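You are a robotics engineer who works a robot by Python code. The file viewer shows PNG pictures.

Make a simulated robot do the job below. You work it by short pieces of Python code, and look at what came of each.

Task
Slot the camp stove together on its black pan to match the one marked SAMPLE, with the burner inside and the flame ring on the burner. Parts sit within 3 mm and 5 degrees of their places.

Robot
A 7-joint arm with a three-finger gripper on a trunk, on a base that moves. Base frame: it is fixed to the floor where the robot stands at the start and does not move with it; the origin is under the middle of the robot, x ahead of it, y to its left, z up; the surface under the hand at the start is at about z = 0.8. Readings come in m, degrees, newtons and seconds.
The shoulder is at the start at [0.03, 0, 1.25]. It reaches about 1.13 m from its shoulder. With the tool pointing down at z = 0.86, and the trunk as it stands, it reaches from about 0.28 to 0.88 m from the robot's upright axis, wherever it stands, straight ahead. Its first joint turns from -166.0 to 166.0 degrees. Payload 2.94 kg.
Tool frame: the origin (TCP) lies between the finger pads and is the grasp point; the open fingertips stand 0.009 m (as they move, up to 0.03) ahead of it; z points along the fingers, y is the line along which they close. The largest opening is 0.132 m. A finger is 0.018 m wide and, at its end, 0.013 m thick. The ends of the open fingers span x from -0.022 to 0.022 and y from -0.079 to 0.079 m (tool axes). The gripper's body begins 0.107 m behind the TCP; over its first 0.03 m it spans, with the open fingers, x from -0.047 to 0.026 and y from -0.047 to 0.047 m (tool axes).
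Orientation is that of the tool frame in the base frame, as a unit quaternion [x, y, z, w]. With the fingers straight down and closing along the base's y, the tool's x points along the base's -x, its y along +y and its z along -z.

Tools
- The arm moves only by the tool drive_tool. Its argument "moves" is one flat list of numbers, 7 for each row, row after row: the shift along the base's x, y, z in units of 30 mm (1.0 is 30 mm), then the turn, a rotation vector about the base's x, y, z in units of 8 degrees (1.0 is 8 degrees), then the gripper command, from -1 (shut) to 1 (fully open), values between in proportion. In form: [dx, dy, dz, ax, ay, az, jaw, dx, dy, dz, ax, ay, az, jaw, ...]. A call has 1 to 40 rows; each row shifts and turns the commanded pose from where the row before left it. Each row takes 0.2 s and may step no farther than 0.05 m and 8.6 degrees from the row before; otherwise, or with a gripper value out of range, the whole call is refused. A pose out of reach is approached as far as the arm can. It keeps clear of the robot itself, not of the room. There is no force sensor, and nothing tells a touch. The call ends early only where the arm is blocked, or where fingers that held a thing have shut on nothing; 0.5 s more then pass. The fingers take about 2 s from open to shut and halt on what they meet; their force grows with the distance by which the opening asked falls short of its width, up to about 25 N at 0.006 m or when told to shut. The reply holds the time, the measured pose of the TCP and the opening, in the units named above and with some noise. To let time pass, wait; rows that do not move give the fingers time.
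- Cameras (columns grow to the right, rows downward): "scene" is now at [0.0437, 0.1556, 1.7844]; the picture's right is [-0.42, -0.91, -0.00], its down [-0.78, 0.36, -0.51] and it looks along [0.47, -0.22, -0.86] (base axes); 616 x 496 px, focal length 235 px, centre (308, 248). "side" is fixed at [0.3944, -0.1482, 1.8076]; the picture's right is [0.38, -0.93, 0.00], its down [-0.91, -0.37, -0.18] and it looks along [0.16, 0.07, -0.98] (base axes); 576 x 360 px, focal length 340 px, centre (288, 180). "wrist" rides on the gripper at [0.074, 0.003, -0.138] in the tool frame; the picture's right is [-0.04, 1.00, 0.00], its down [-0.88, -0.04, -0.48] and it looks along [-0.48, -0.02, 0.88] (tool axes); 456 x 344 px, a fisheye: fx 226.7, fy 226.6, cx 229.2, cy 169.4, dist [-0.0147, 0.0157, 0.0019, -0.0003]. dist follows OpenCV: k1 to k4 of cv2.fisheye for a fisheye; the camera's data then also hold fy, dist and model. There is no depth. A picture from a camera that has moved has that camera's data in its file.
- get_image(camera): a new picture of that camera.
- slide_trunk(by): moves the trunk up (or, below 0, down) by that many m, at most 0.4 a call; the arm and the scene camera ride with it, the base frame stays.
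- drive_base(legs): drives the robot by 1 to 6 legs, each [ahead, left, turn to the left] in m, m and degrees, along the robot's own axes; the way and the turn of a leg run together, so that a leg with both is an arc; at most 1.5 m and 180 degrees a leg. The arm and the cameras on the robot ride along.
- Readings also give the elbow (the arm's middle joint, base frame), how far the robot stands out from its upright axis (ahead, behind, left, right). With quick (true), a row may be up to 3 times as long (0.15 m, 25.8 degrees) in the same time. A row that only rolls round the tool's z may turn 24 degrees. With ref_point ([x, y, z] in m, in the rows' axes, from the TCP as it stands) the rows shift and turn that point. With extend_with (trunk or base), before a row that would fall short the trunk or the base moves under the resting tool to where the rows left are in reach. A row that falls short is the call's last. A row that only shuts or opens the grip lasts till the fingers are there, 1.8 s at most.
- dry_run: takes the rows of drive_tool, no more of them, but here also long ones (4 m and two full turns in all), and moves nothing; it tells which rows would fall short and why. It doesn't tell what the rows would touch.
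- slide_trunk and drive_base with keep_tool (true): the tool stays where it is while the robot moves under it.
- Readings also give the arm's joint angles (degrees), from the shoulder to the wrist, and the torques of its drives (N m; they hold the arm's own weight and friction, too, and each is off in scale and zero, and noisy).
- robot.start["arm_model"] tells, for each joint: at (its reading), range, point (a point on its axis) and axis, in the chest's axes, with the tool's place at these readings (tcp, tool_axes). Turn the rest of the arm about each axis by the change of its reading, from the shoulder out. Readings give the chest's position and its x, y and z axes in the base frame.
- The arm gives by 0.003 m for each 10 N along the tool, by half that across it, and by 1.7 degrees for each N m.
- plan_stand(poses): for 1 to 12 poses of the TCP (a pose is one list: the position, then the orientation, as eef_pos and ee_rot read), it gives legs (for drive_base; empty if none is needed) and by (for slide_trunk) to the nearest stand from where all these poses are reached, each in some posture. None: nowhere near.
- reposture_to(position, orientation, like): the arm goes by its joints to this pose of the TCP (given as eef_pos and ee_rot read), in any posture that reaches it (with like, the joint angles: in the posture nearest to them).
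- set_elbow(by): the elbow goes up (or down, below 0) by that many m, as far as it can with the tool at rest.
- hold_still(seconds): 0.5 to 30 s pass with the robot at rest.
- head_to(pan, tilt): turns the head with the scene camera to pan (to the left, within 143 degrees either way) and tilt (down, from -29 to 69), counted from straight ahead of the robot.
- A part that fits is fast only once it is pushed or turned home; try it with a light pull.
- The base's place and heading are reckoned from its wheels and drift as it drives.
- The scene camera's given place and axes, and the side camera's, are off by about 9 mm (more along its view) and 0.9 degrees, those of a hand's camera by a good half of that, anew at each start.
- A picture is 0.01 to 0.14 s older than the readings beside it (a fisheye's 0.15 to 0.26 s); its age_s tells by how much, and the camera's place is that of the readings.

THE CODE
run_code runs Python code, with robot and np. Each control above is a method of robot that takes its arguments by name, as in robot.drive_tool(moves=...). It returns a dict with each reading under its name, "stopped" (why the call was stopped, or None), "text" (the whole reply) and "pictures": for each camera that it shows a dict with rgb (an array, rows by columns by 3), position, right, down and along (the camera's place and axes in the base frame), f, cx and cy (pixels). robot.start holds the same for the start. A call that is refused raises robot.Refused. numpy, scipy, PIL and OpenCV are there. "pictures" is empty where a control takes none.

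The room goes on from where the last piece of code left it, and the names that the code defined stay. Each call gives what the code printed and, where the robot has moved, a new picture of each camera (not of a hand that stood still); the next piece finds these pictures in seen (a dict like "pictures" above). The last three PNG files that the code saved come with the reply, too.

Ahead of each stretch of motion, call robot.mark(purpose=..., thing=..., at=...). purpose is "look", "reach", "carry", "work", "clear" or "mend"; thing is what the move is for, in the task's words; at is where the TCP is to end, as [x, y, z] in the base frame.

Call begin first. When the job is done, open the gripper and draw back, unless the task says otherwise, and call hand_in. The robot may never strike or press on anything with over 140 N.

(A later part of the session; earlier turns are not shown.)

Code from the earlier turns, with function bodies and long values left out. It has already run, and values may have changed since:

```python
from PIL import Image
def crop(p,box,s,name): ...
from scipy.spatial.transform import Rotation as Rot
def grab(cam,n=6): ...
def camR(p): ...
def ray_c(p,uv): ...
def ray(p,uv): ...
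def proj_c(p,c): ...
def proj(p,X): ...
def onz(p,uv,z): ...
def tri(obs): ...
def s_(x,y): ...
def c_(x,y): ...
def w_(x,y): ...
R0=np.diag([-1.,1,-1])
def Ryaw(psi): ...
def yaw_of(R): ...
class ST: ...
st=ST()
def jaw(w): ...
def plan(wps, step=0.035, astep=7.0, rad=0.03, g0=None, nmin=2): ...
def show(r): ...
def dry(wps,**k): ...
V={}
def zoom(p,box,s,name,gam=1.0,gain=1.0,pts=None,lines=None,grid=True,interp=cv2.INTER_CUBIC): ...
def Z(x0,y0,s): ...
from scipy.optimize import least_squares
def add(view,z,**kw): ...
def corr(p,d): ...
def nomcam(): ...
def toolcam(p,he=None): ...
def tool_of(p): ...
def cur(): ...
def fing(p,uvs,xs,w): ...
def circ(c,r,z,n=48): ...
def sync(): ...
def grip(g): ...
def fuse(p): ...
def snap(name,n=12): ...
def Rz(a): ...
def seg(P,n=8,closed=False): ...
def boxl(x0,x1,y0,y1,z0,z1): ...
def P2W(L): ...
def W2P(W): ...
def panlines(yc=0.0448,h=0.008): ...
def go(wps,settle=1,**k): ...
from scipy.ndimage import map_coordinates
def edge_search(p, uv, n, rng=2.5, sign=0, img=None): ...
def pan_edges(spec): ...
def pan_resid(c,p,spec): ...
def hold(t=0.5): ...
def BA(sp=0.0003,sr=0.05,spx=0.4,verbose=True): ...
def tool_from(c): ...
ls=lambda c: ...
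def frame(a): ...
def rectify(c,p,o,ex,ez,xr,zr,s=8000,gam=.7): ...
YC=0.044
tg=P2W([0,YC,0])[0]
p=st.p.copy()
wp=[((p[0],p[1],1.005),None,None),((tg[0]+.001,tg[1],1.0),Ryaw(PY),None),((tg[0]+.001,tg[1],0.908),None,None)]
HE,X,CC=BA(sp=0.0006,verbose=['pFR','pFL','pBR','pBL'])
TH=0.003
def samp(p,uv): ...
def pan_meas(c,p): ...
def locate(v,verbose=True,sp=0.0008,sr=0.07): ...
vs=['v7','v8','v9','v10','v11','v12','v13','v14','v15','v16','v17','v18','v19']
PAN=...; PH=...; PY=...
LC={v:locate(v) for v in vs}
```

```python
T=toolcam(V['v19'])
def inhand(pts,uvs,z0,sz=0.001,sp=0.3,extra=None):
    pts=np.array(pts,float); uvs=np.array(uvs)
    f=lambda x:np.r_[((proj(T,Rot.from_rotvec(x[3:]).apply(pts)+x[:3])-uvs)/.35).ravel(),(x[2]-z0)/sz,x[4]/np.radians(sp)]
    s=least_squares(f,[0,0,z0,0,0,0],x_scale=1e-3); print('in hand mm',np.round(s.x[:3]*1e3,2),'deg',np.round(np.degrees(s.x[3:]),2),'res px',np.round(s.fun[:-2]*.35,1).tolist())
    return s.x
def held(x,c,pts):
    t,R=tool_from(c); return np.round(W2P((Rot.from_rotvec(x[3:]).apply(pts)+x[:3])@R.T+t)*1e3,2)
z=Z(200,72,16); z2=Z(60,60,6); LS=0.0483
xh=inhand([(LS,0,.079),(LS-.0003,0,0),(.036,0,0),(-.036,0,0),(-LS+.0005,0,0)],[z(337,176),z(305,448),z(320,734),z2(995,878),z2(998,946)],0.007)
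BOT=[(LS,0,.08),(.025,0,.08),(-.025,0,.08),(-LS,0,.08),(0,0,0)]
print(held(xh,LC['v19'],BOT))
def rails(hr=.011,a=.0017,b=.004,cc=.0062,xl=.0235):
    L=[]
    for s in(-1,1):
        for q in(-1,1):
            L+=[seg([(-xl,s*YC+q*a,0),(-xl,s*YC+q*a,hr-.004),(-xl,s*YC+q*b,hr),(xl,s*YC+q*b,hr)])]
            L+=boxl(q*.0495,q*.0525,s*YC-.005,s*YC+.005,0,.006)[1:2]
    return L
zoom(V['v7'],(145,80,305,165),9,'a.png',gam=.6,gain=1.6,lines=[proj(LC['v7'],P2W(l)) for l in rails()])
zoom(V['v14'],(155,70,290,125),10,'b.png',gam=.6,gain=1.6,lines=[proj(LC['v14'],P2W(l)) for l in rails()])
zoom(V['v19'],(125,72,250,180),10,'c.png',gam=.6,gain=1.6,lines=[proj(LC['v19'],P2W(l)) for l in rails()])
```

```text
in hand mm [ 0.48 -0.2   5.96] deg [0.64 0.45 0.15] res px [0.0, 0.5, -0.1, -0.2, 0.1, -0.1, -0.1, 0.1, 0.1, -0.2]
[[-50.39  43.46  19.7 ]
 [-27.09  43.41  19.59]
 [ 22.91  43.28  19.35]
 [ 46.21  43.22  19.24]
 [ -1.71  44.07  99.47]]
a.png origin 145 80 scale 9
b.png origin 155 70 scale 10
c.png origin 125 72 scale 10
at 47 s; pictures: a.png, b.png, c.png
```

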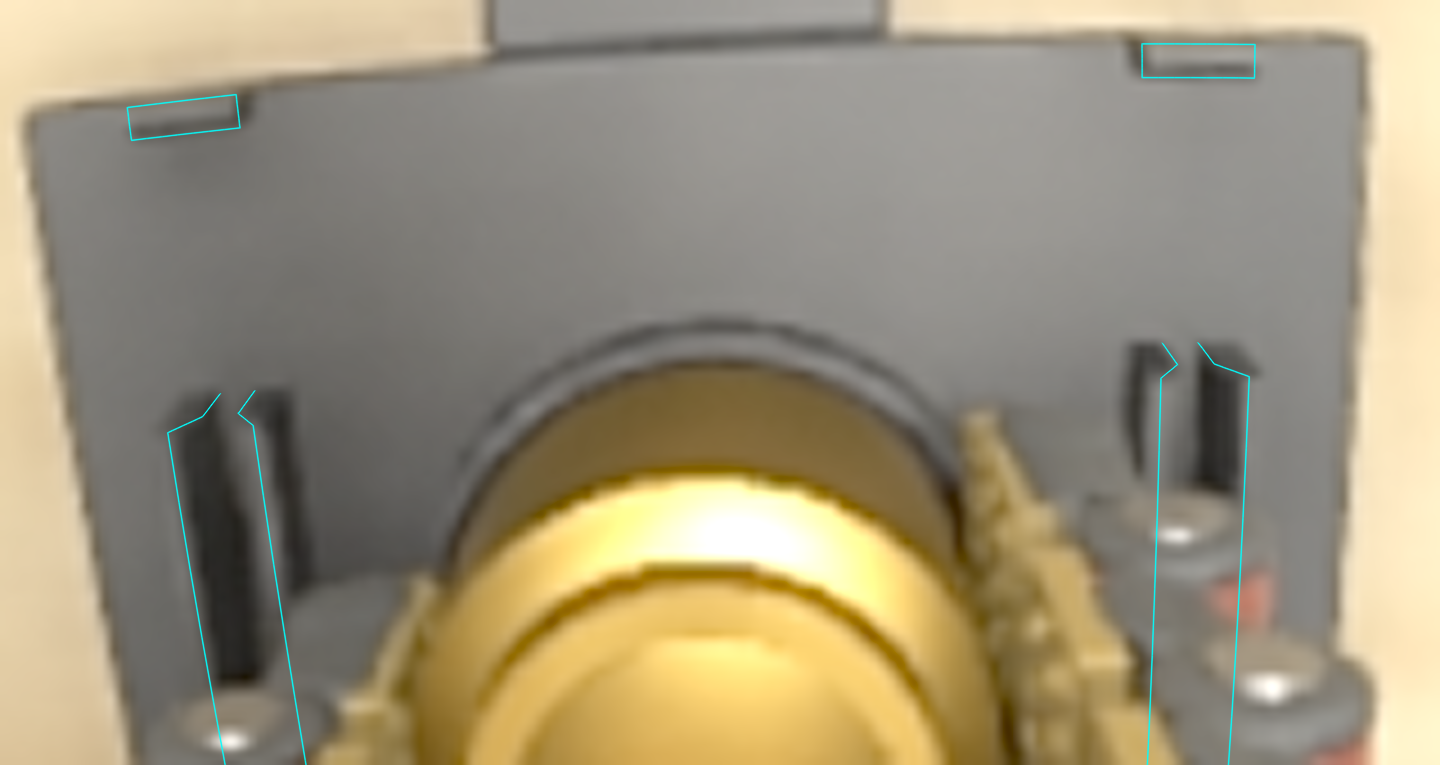

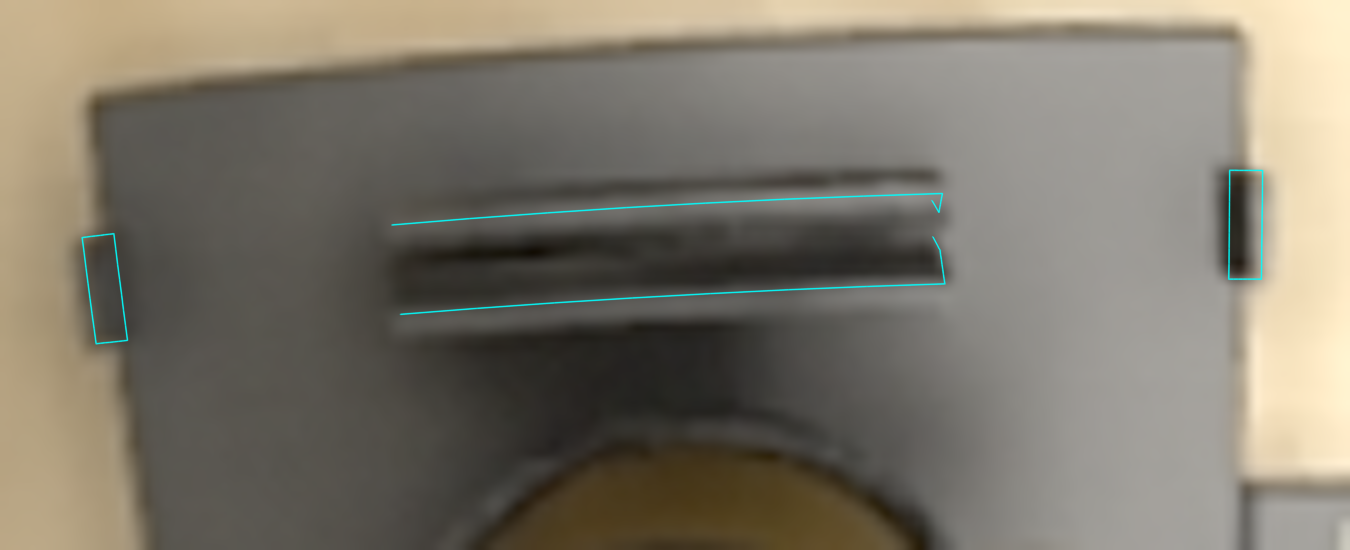

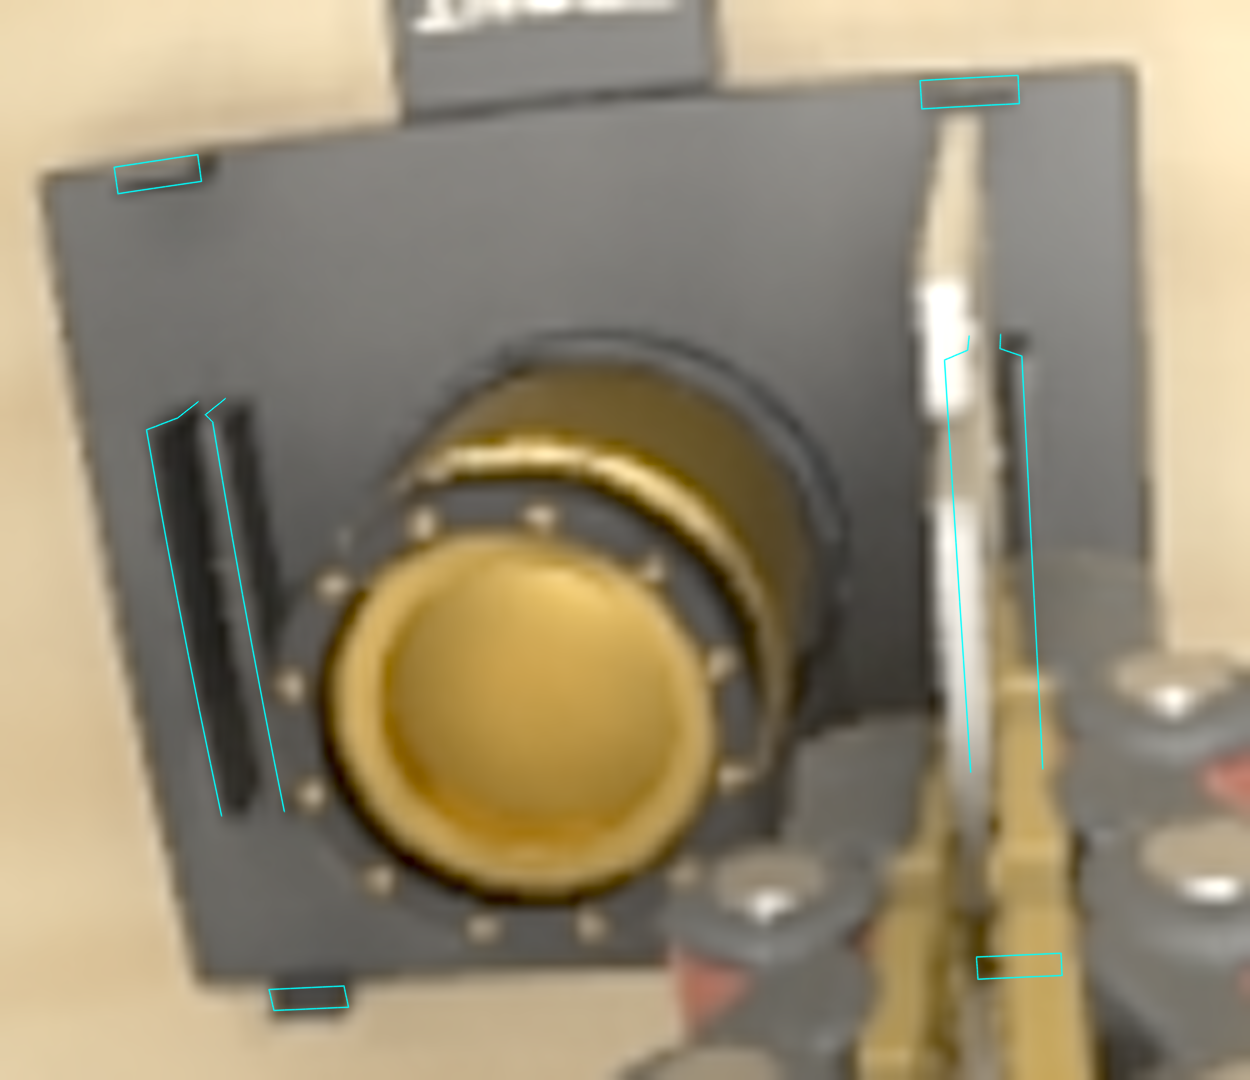

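```python
def rel(ds,rot=None,step=0.012,settle=3,g=None,**k):
    # ds: list of pan-frame offsets in mm from the present command
    R=None if rot is None else Rot.from_rotvec(Rz(PY)@np.radians(rot)).as_matrix()@st.R
    p=st.p.copy(); return go([(p+Rz(PY)@np.array(d)*1e-3,R,g) for d in ds],step=step,settle=settle,**k)
rel([(2.0,0.3,-9.5)],rot=(0.25,0,0)); snap('v20'); LC['v20']=locate('v20'); print(held(xh,LC['v20'],BOT))
zoom(V['v20'],(195,70,255,142),14,'a.png',gam=.6,gain=1.3,lines=[proj(LC['v20'],P2W(l)) for l in rails()])
```

```text
t 47.9 stop None pos [0.7895 0.0956 0.8981] err mm [-1.3  0.5 -0.4] rot err [-0.16 -0.17  0.23] w 0.0021
  q [-7.1, 54.6, 20.0, 54.4, 0.1, 50.5, 23.0] tau [-1.2, -38.76, -23.12, -15.94, 0.21, 0.13, 0.28] chest [0.0088, 0.0019, 1.2491] [0.0008, 0.0024, 0.2]
v20 tcp [0.7896 0.096  0.8981] vs cmd mm [-1.15  0.87 -0.39] rot [-0.13 -0.13  0.2 ]
v20 n 119 rms 0.28 tool in pan mm [ 1.08 45.05 96.35] rot [ 0.16 -0.16  0.05] corr mm [ 0.03 -0.23 -0.22]
[[-48.09  44.28  10.65]
 [-24.79  44.23  10.53]
 [ 25.21  44.14  10.27]
 [ 48.51  44.09  10.15]
 [  0.62  44.86  90.4 ]]
a.png origin 195 70 scale 14
at 48 s; pictures: scene, wrist, side, a.png
```

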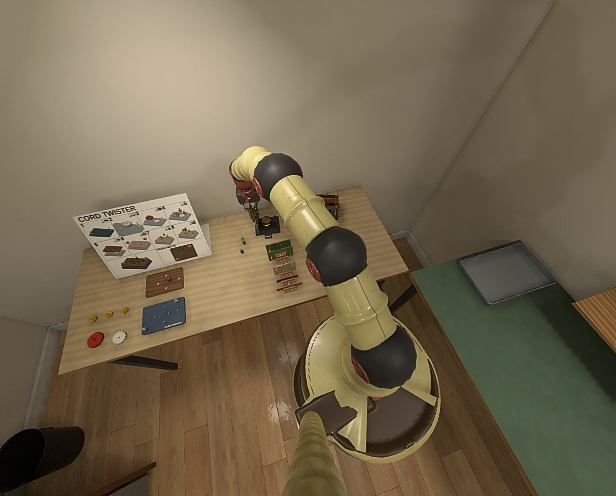

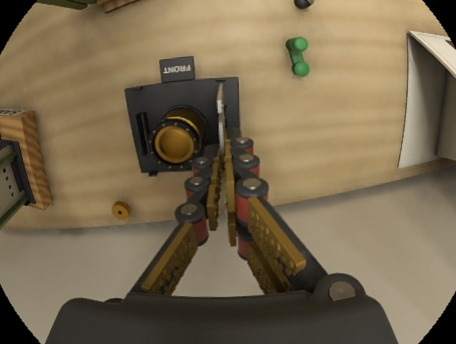

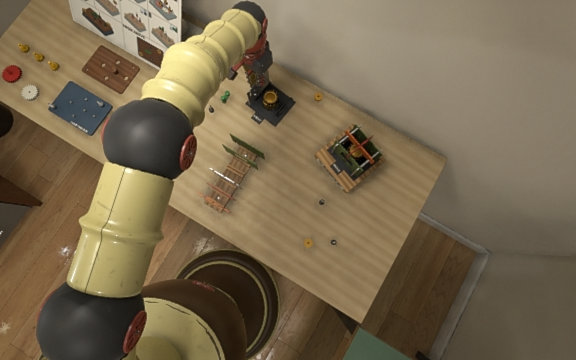

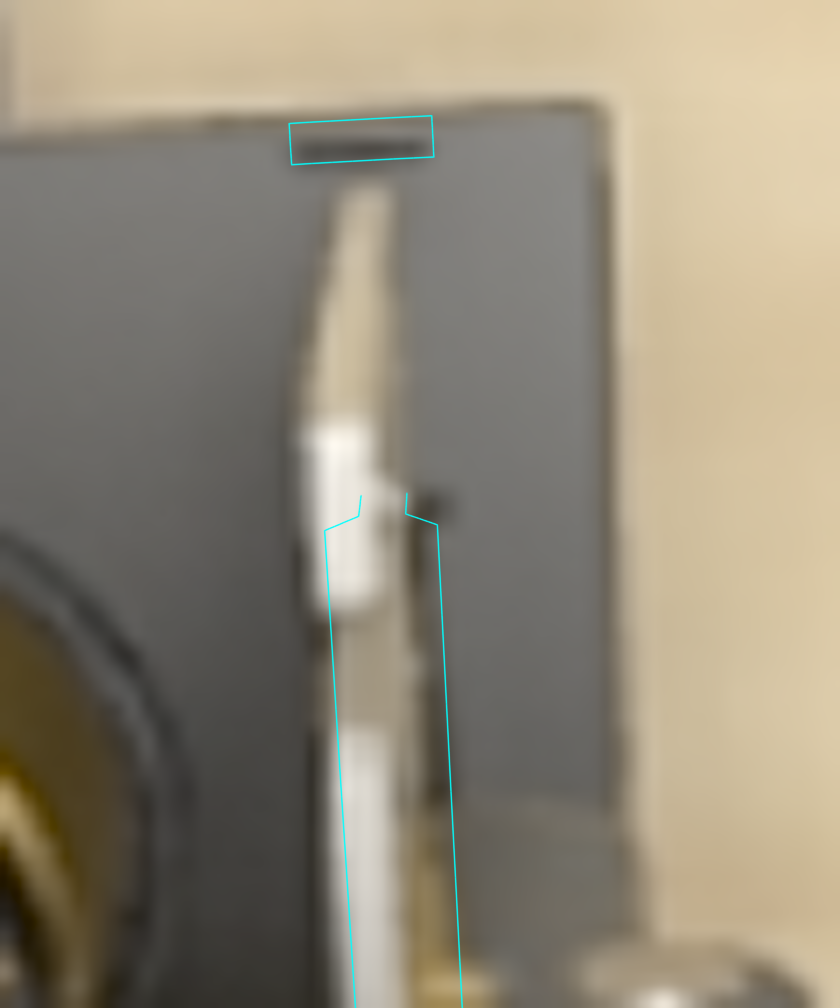

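```python
rel([(-0.2,-0.3,-12)],step=0.006); snap('v21'); LC['v21']=locate('v21'); print(held(xh,LC['v21'],BOT))
Image.fromarray(np.hstack([zoom(V[v],(195,70,255,142),11,None,gam=.6,gain=1.3) for v in('v20','v21')])).save('a.png')
```

```text
t 49.6 stop None pos [0.7897 0.097  0.8886] err mm [-0.8  2.1  2.1] rot err [-0.14 -0.06  0.23] w 0.0021
  q [-7.1, 55.6, 20.0, 53.8, 0.1, 50.1, 23.0] tau [-1.81, -35.79, -20.38, -14.33, 0.24, -0.04, 0.26] chest [0.0078, 0.0013, 1.2503] [0.0008, 0.0024, 0.2]
v21 tcp [0.7887 0.0966 0.8878] vs cmd mm [-1.79  1.74  1.32] rot [-0.14 -0.07  0.2 ]
v21 n 114 rms 0.34 tool in pan mm [ 0.55 44.7  86.12] rot [ 0.11 -0.11  0.07] corr mm [ 0.55 -0.95 -0.15]
[[-48.69  43.84   0.46]
 [-25.39  43.81   0.32]
 [ 24.61  43.73   0.02]
 [ 47.91  43.69  -0.12]
 [  0.08  44.51  80.16]]
at 50 s; pictures: scene, wrist, side, a.png
```

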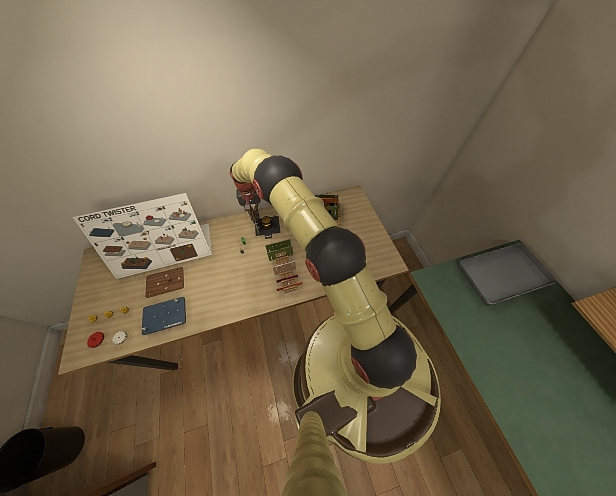

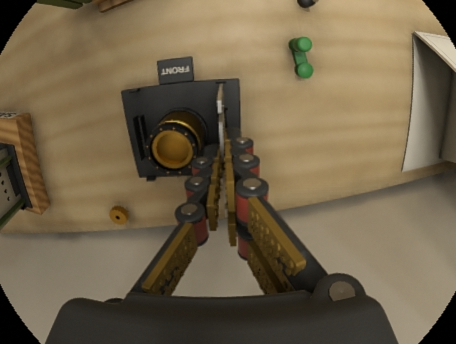

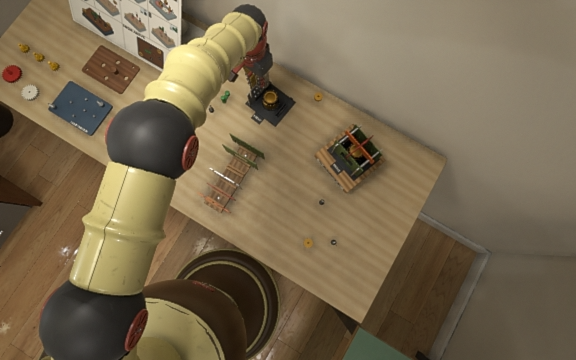

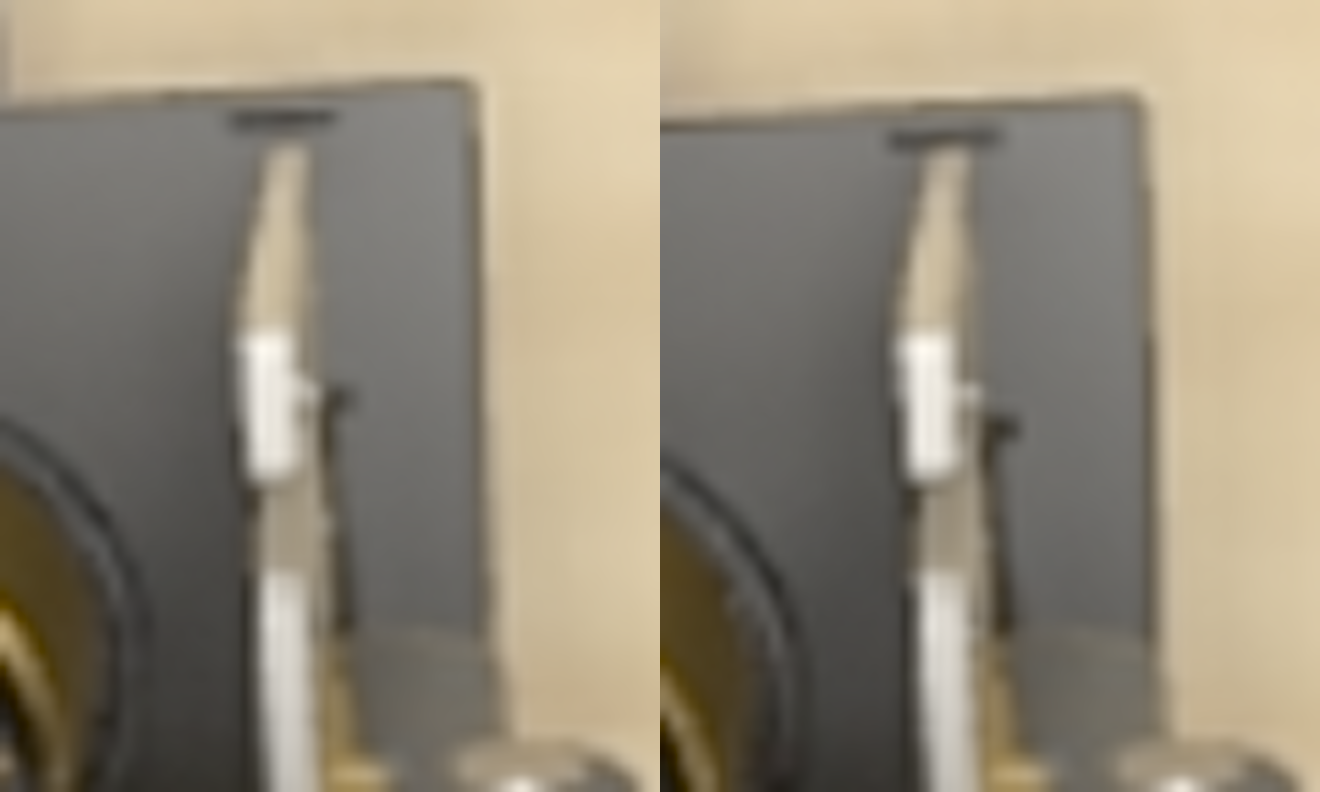

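```python
robot.mark(purpose='clear',thing='first steel side plate',at=[st.p[0],st.p[1],0.94])
grip(jaw(0.020)); snap('v22'); LC['v22']=locate('v22')
m=(X['s1L']+X['s1R'])/2+[0.001,0.0008,0.0062]
robot.mark(purpose='reach',thing='second steel side plate',at=list(m))
p=st.p.copy()
go([((p[0],p[1],0.965),None,None),((m[0],m[1],0.965),Ryaw(81.7),None),(m,None,None)],rad=0.03,settle=3); snap('v23')
c=corr(V['v23'],HE)
Image.fromarray(np.hstack([zoom(V['v22'],(170,60,280,250),6,None,gam=.7),zoom(V['v23'],(170,60,280,250),6,None,gam=.7,pts=proj(T,[(LS,0,.006),(-LS,0,.006),(LS,0,.086)]))])).save('a.png')
```

```text
t 50.9 stop None pos [0.7887 0.0955 0.8856] err mm [-1.8  0.6 -0.9] rot err [ 0.31 -0.13  0.23] w 0.0199
  q [-7.0, 55.4, 20.3, 54.1, 0.6, 49.5, 22.5] tau [-2.4, -38.32, -22.77, -15.6, 0.24, 0.15, 0.28] chest [0.008, 0.001, 1.2495] [0.0008, 0.0024, 0.2]
v22 tcp [0.7888 0.0953 0.886 ] vs cmd mm [-1.65  0.41 -0.53] rot [ 0.27 -0.2   0.17]
v22 n 100 rms 0.15 tool in pan mm [ 0.34 43.99 84.38] rot [ 0.56 -0.11  0.02] corr mm [-0.16 -0.42 -0.05]
t 55.9 stop None pos [0.4947 0.0704 0.8908] err mm [-1.2  0.5 -0.8] rot err [-0.07  0.09 -0.05] w 0.0199
  q [-8.7, 19.5, 40.3, 100.8, 0.0, 19.2, -73.0] tau [-1.89, -24.91, -16.92, -9.79, 0.19, 0.11, 0.17] chest [0.0056, 0.0011, 1.2499] [0.0008, 0.0024, 0.2]
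v23 tcp [0.4954 0.0704 0.891 ] vs cmd mm [-0.47  0.45 -0.57] rot [-0.07  0.12 -0.12]
at 56 s; pictures: scene, wrist, side, a.png
```

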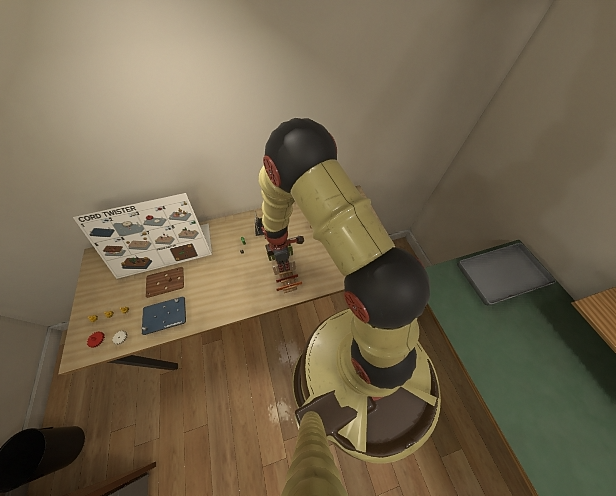

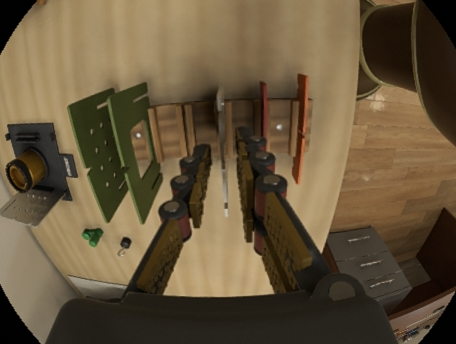

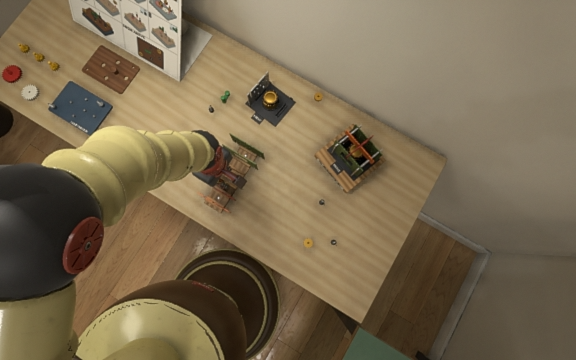

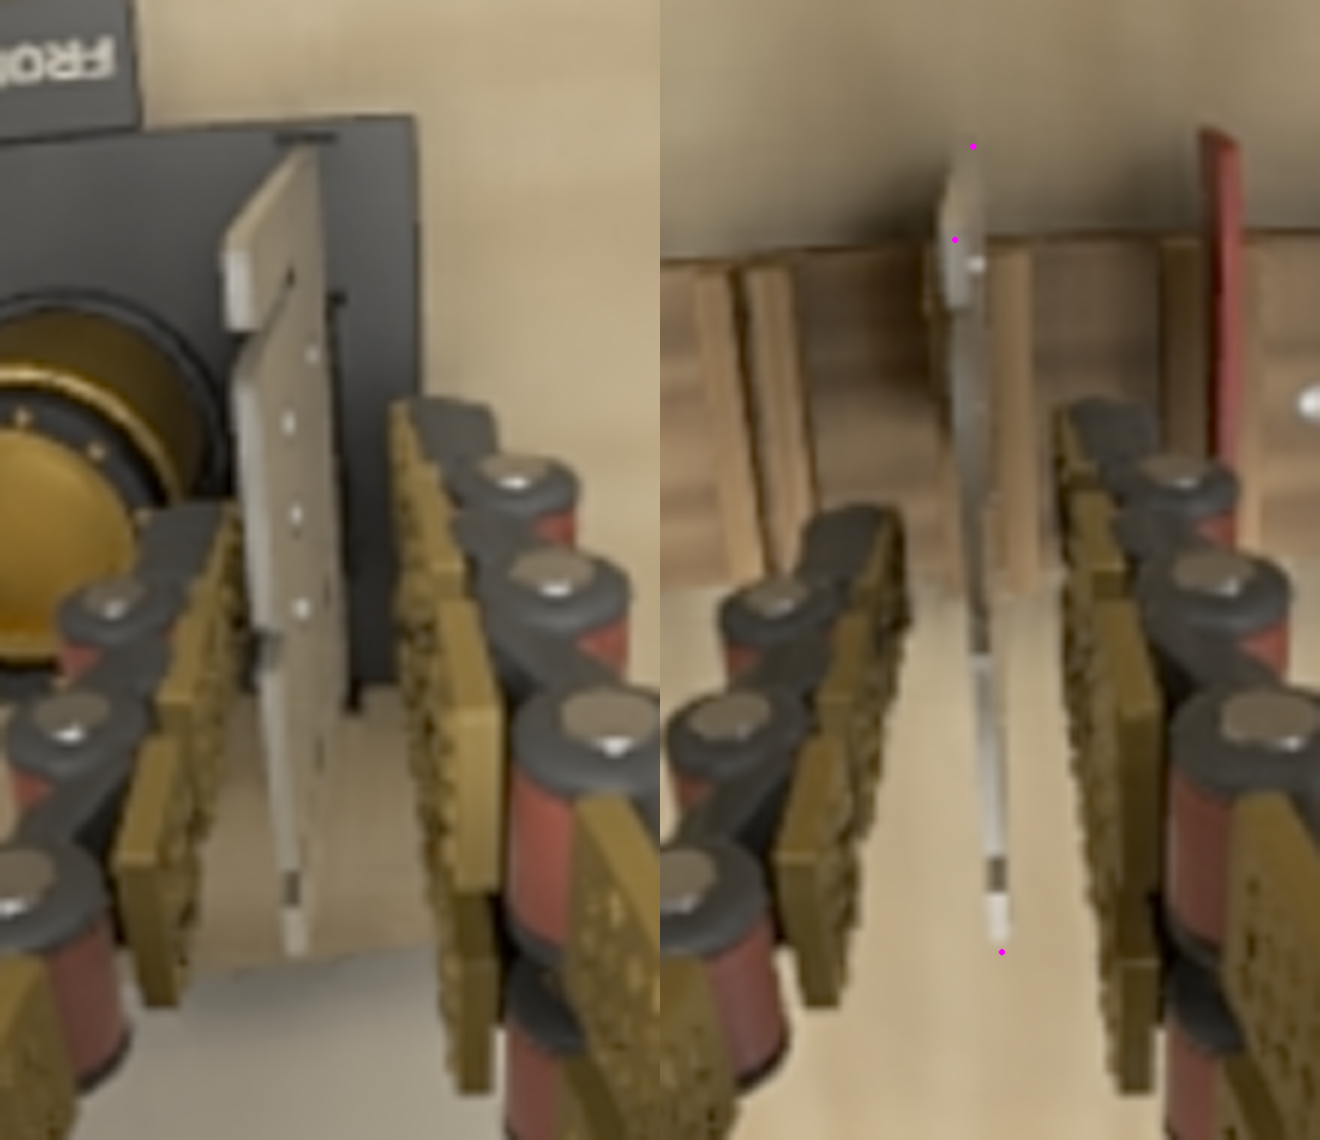

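```python
S1=grab('side',8); C1=grab('scene',8)
def steel(s,lean,x0=0,y0=0):
    # outline in pan frame; lean in deg, + = top toward +y
    pts=np.array([(-LS,0),(-LS,.08),(-.039,.08),(-.0378,.076),(-.0378,.04),(-.0342,.04),(-.0342,.076),(-.033,.08),(-.003,.08),(-.0018,.072),(.0018,.072),(.003,.08),(.033,.08),(.0342,.076),(.0342,.04),(.0378,.04),(.0378,.076),(.039,.08),(LS,.08),(LS,0)])
    a=np.radians(lean); return seg(np.c_[pts[:,0]+x0,s*YC+y0+pts[:,1]*np.sin(a),pts[:,1]*np.cos(a)],n=4)
LC['v23']=locate('v23')
cols=[(0,255,255),(255,0,255)]
zoom(V['v23'],(0,115,90,235),9,'a.png',gam=.7,lines=[(proj(LC['v23'],P2W(steel(1,l))),c) for l,c in zip((0,-4.6),cols)])
Image.fromarray(np.hstack([zoom(S1,(238,65,300,128),11,None,lines=L) for L in(None,[(proj(CC['side'],P2W(steel(1,l))),c) for l,c in zip((0,-4.6),cols)]+[proj(CC['side'],P2W(panlines()[0]))])])).save('b.png')
zoom(V['v22'],(185,70,265,230),7,'c.png',gam=.7,lines=[(proj(LC['v22'],P2W(steel(1,l))),c) for l,c in zip((0,-4.6),cols)])
```

```text
v23 n 91 rms 0.12 tool in pan mm [-275.64  -59.74   89.56] rot [ 0.02  0.15 97.57] corr mm [-0.84  0.47  0.11]
a.png origin 0 115 scale 9
c.png origin 185 70 scale 7
at 56 s; pictures: a.png, b.png, c.png
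```

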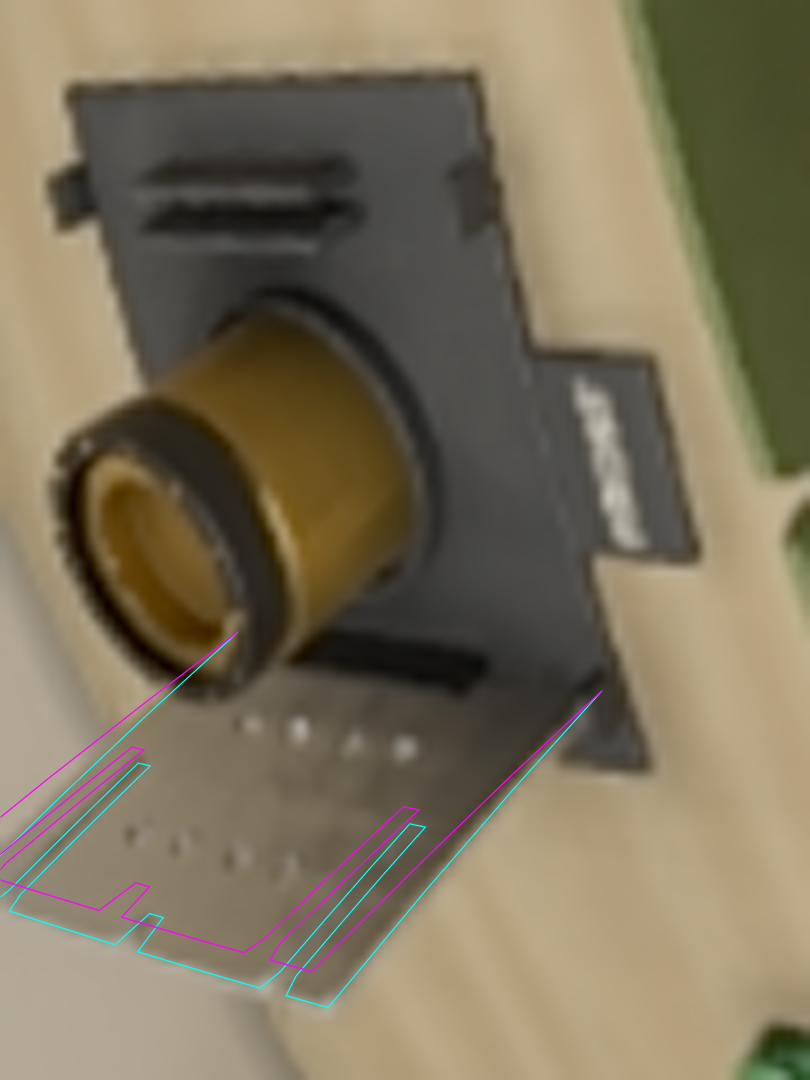

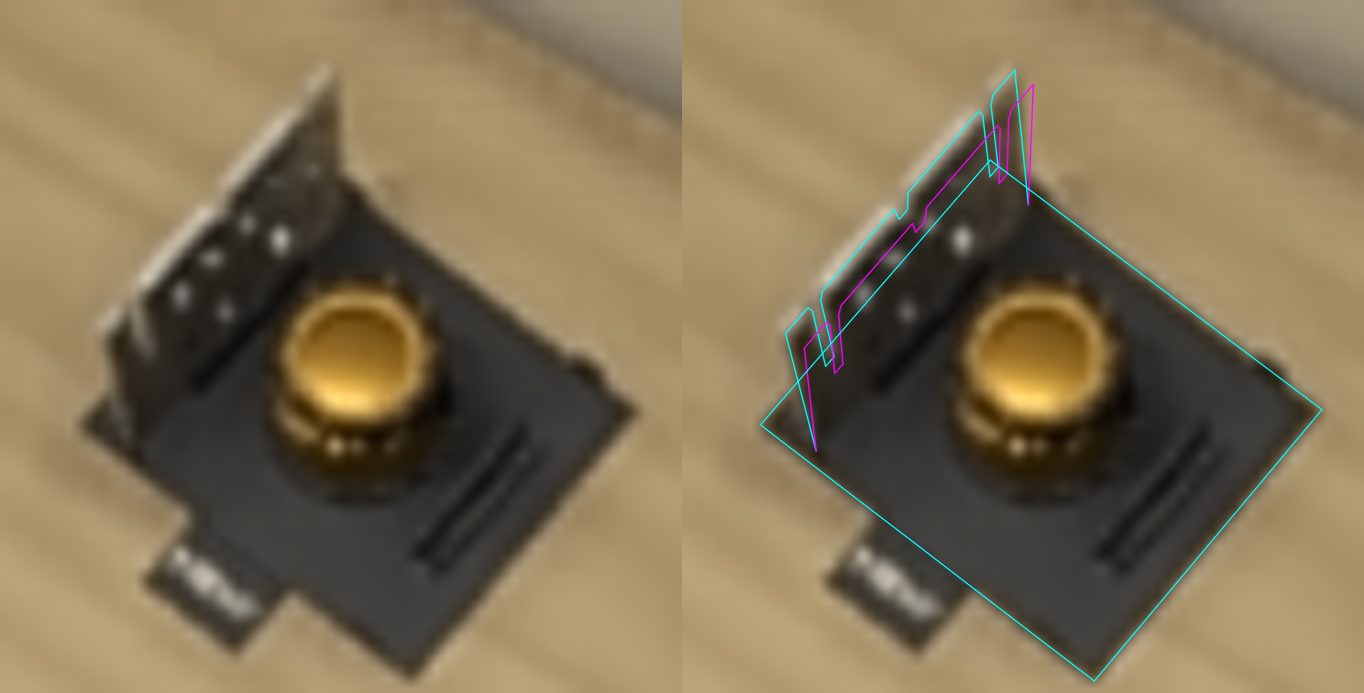

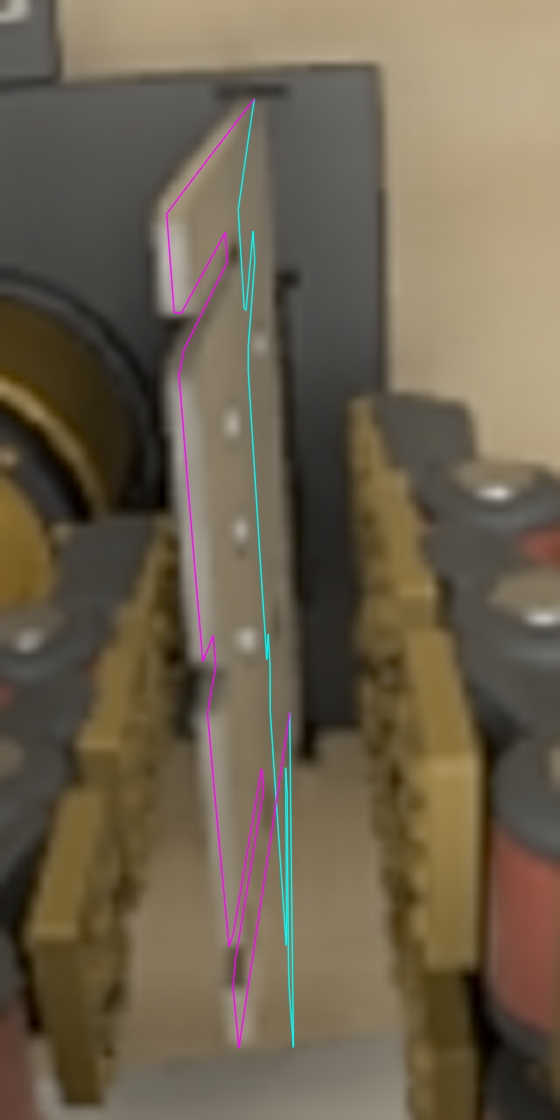

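```python
grip(-1); snap('v24')
tg=P2W([0.003,-YC+0.0003,0])[0]
robot.mark(purpose='carry',thing='second steel side plate',at=[tg[0],tg[1],0.887])
p=st.p.copy(); Rp=Rot.from_rotvec(Rz(PY)@np.radians([.25,0,0])).as_matrix()@Ryaw(PY-.1)
wp=[((p[0],p[1],1.005),None,None),((tg[0],tg[1],1.0),Rp,None),((tg[0],tg[1],0.904),None,None)]
go(wp,rad=0.025,settle=3); snap('v25',20); LC['v25']=locate('v25')
zoom(V['v25'],(200,72,250,142),16,'a.png',gam=.6)
zoom(V['v25'],(170,55,360,235),7,'b.png',gam=.7,lines=[proj(LC['v25'],P2W(steel(1,0)))])
Image.fromarray(np.hstack([zoom(V[v],(210,190,245,225),16,None,gam=.8) for v in('v24','v25')])).save('c.png')
```

```text
t 57.1 stop None pos [0.4943 0.0708 0.8903] err mm [-1.6  0.9 -1.3] rot err [-0.07  0.09 -0.05] w 0.0024
  q [-8.8, 19.6, 40.4, 100.7, -0.1, 19.2, -72.7] tau [-1.95, -25.14, -16.62, -9.39, 0.26, 0.22, 0.21] chest [0.0052, 0.0011, 1.2499] [0.0008, 0.0024, 0.2]
v24 tcp [0.495  0.0708 0.8905] vs cmd mm [-0.86  0.82 -1.11] rot [-0.1   0.14 -0.12]
t 62.2 stop None pos [0.763  0.0107 0.9035] err mm [-4.   0.8 -0.5] rot err [ 0.02 -0.55  0.32] w 0.0024
  q [-0.6, 49.2, 22.2, 61.6, 0.5, 46.0, 16.1] tau [-2.12, -37.1, -22.59, -15.74, 0.19, 0.31, 0.25] chest [0.009, 0.0009, 1.2499] [0.0008, 0.0024, 0.2]
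v25 tcp [0.7641 0.0098 0.9033] vs cmd mm [-2.88 -0.12 -0.73] rot [ 0.13 -0.54  0.21]
v25 n 79 rms 0.22 tool in pan mm [  1.72 -44.55 102.12] rot [ 0.53 -0.5   0.09] corr mm [1.46 0.05 0.39]
a.png origin 200 72 scale 16
b.png origin 170 55 scale 7
at 62 s; pictures: scene, wrist, side, a.png, b.png, c.png
```

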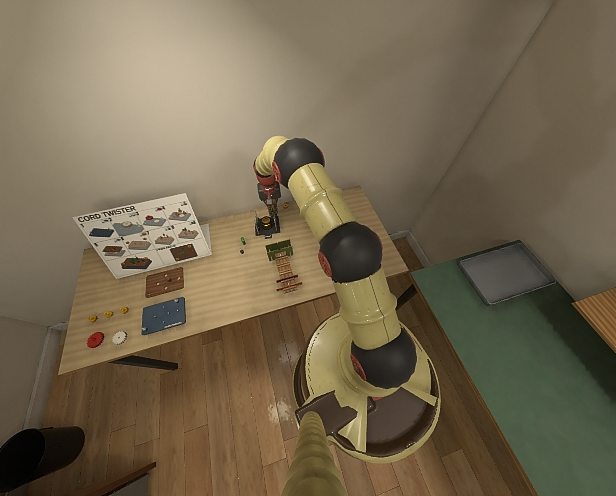

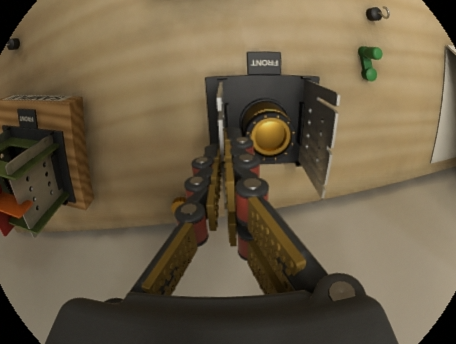

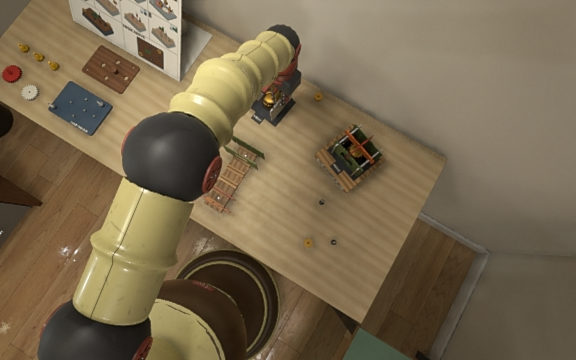

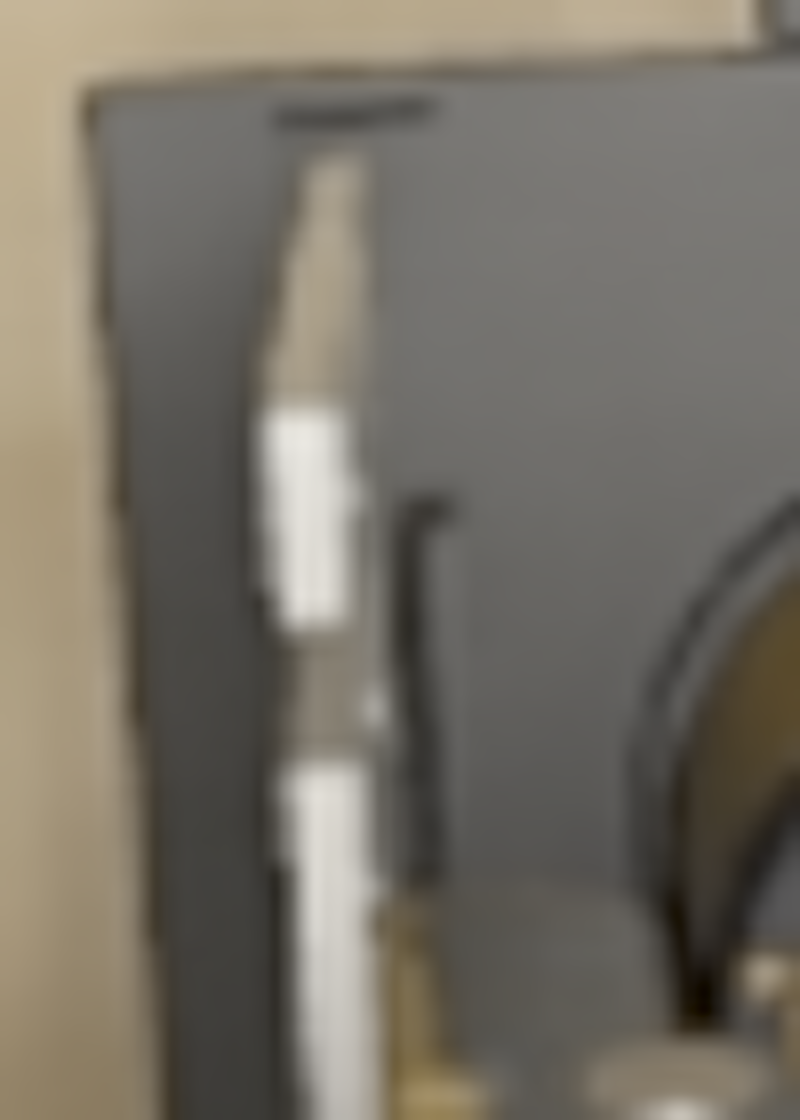

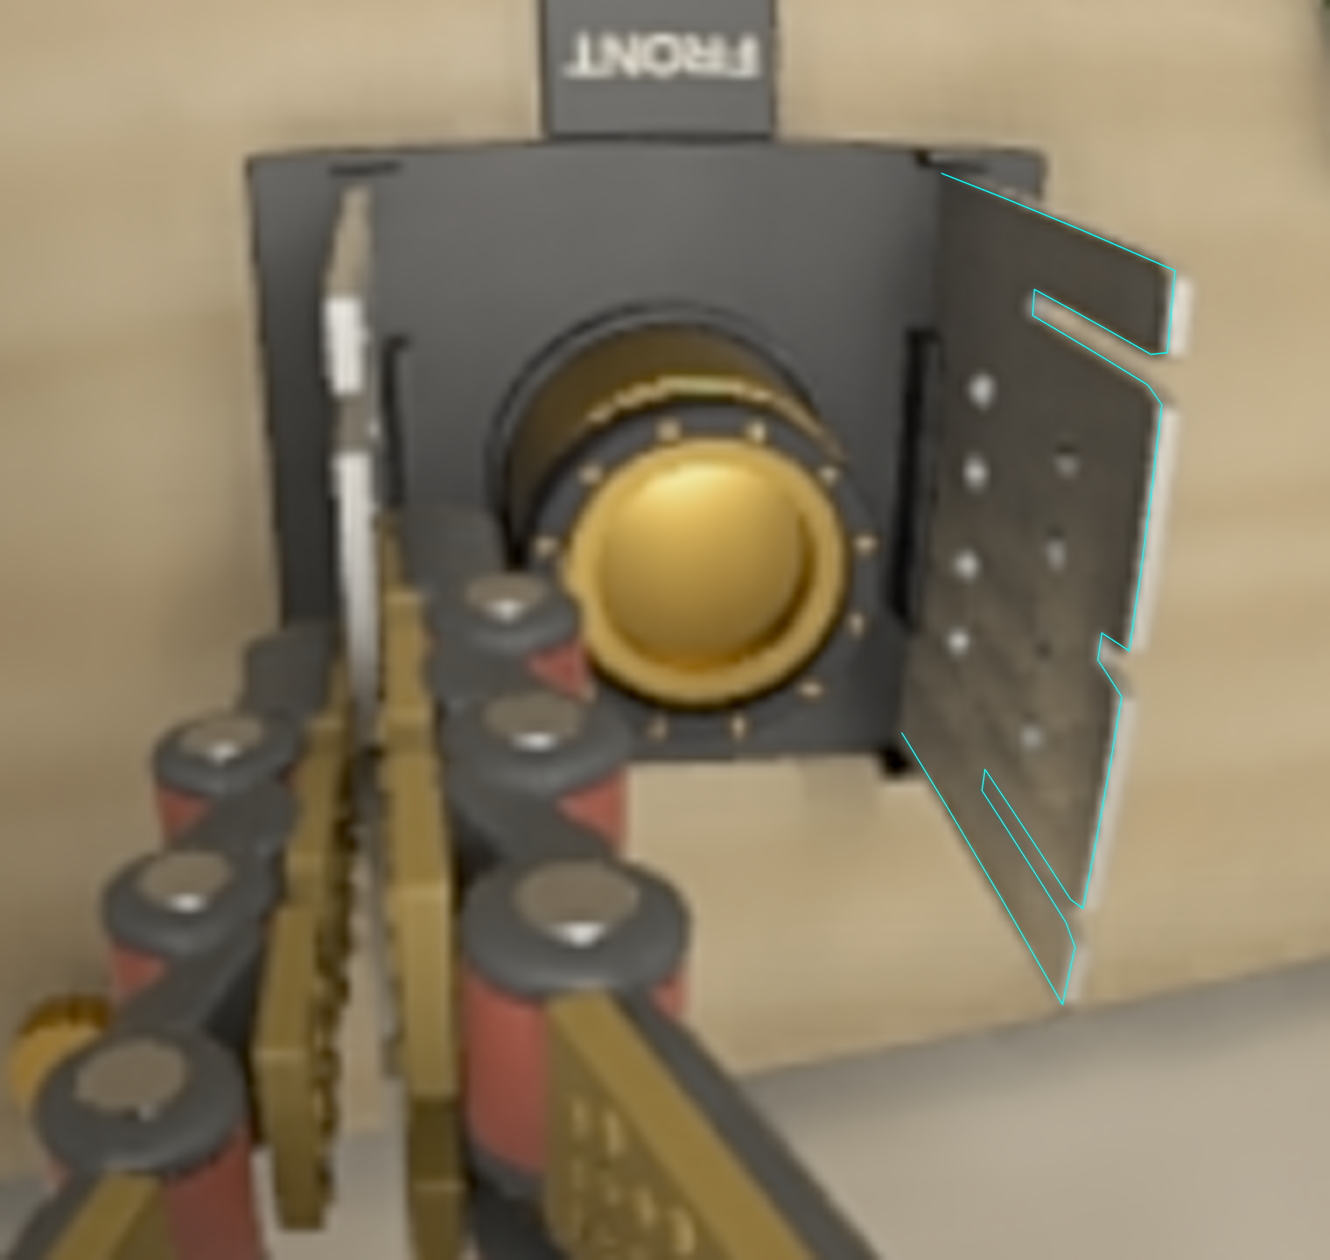

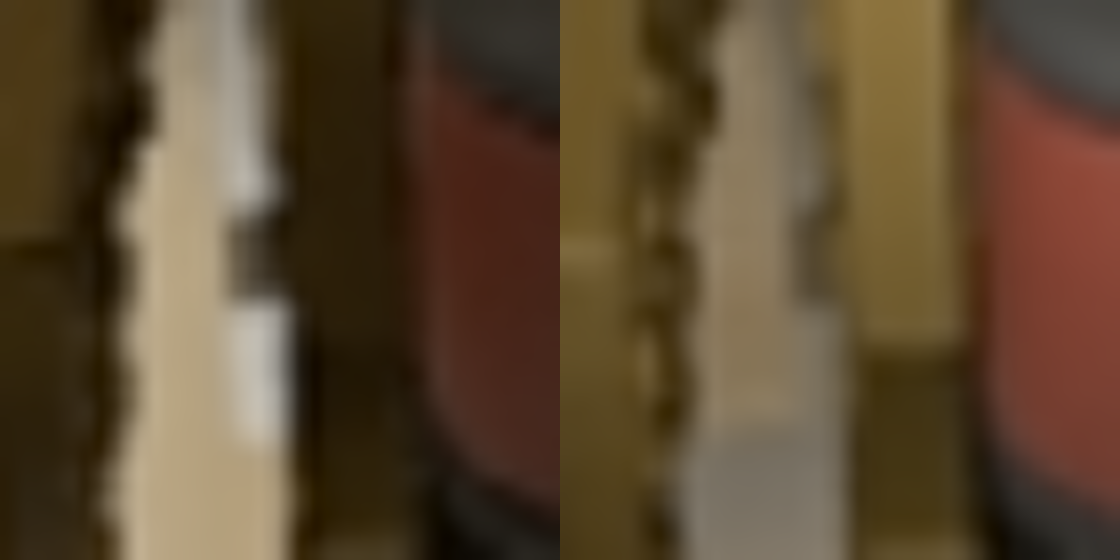

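```python
z=Z(200,72,16); z2=Z(210,190,16)
xh=inhand([(LS,0,.079),(LS-.0003,0,0),(.036,0,0),(-.036,0,0),(-LS+.0005,0,0)],[z(334,150),z(303,404),z(319,696),z2(257,254),z2(267,446)],0.0048)
print(held(xh,LC['v25'],BOT))
```

```text
in hand mm [2.64 0.03 3.66] deg [0.75 0.31 0.03] res px [0.0, 0.4, -0.1, -0.2, 0.1, -0.0, -0.1, 0.3, 0.1, -0.4]
[[-48.92 -44.84  18.28]
 [-25.62 -44.82  18.36]
 [ 24.38 -44.77  18.53]
 [ 47.68 -44.75  18.61]
 [ -0.89 -44.49  98.44]]
at 62 s; pictures: none, as the robot has not moved
```

```python
rel([(0.5,0.6,-7),(0.5,0.6,-19.8)],step=0.007); snap('v26'); LC['v26']=locate('v26'); print(held(xh,LC['v26'],BOT))
Image.fromarray(np.hstack([zoom(V[v],(195,70,255,142),11,None,gam=.6,gain=1.3) for v in('v25','v26')])).save('a.png')
```

```text
t 63.9 stop None pos [0.7665 0.0099 0.8865] err mm [-1.2 -0.4  2.3] rot err [-0.01  0.04  0.19] w 0.0024
  q [-0.6, 51.6, 21.9, 59.8, 0.5, 46.1, 16.1] tau [-2.21, -35.64, -21.19, -15.34, 0.17, -0.78, 0.25] chest [0.0076, 0.0011, 1.2485] [0.0008, 0.0024, 0.2]
v26 tcp [0.7671 0.0098 0.8861] vs cmd mm [-0.52 -0.49  1.93] rot [ 0.09 -0.01  0.2 ]
v26 n 77 rms 0.66 tool in pan mm [  3.62 -42.78  84.56] rot [0.36 0.   0.12] corr mm [ 0.49  0.93 -0.04]
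[[-47.76 -43.35   1.16]
 [-24.46 -43.31   1.04]
 [ 25.54 -43.24   0.77]
 [ 48.84 -43.2    0.64]
 [  0.98 -42.73  80.9 ]]
at 64 s; pictures: scene, wrist, side, a.png
```

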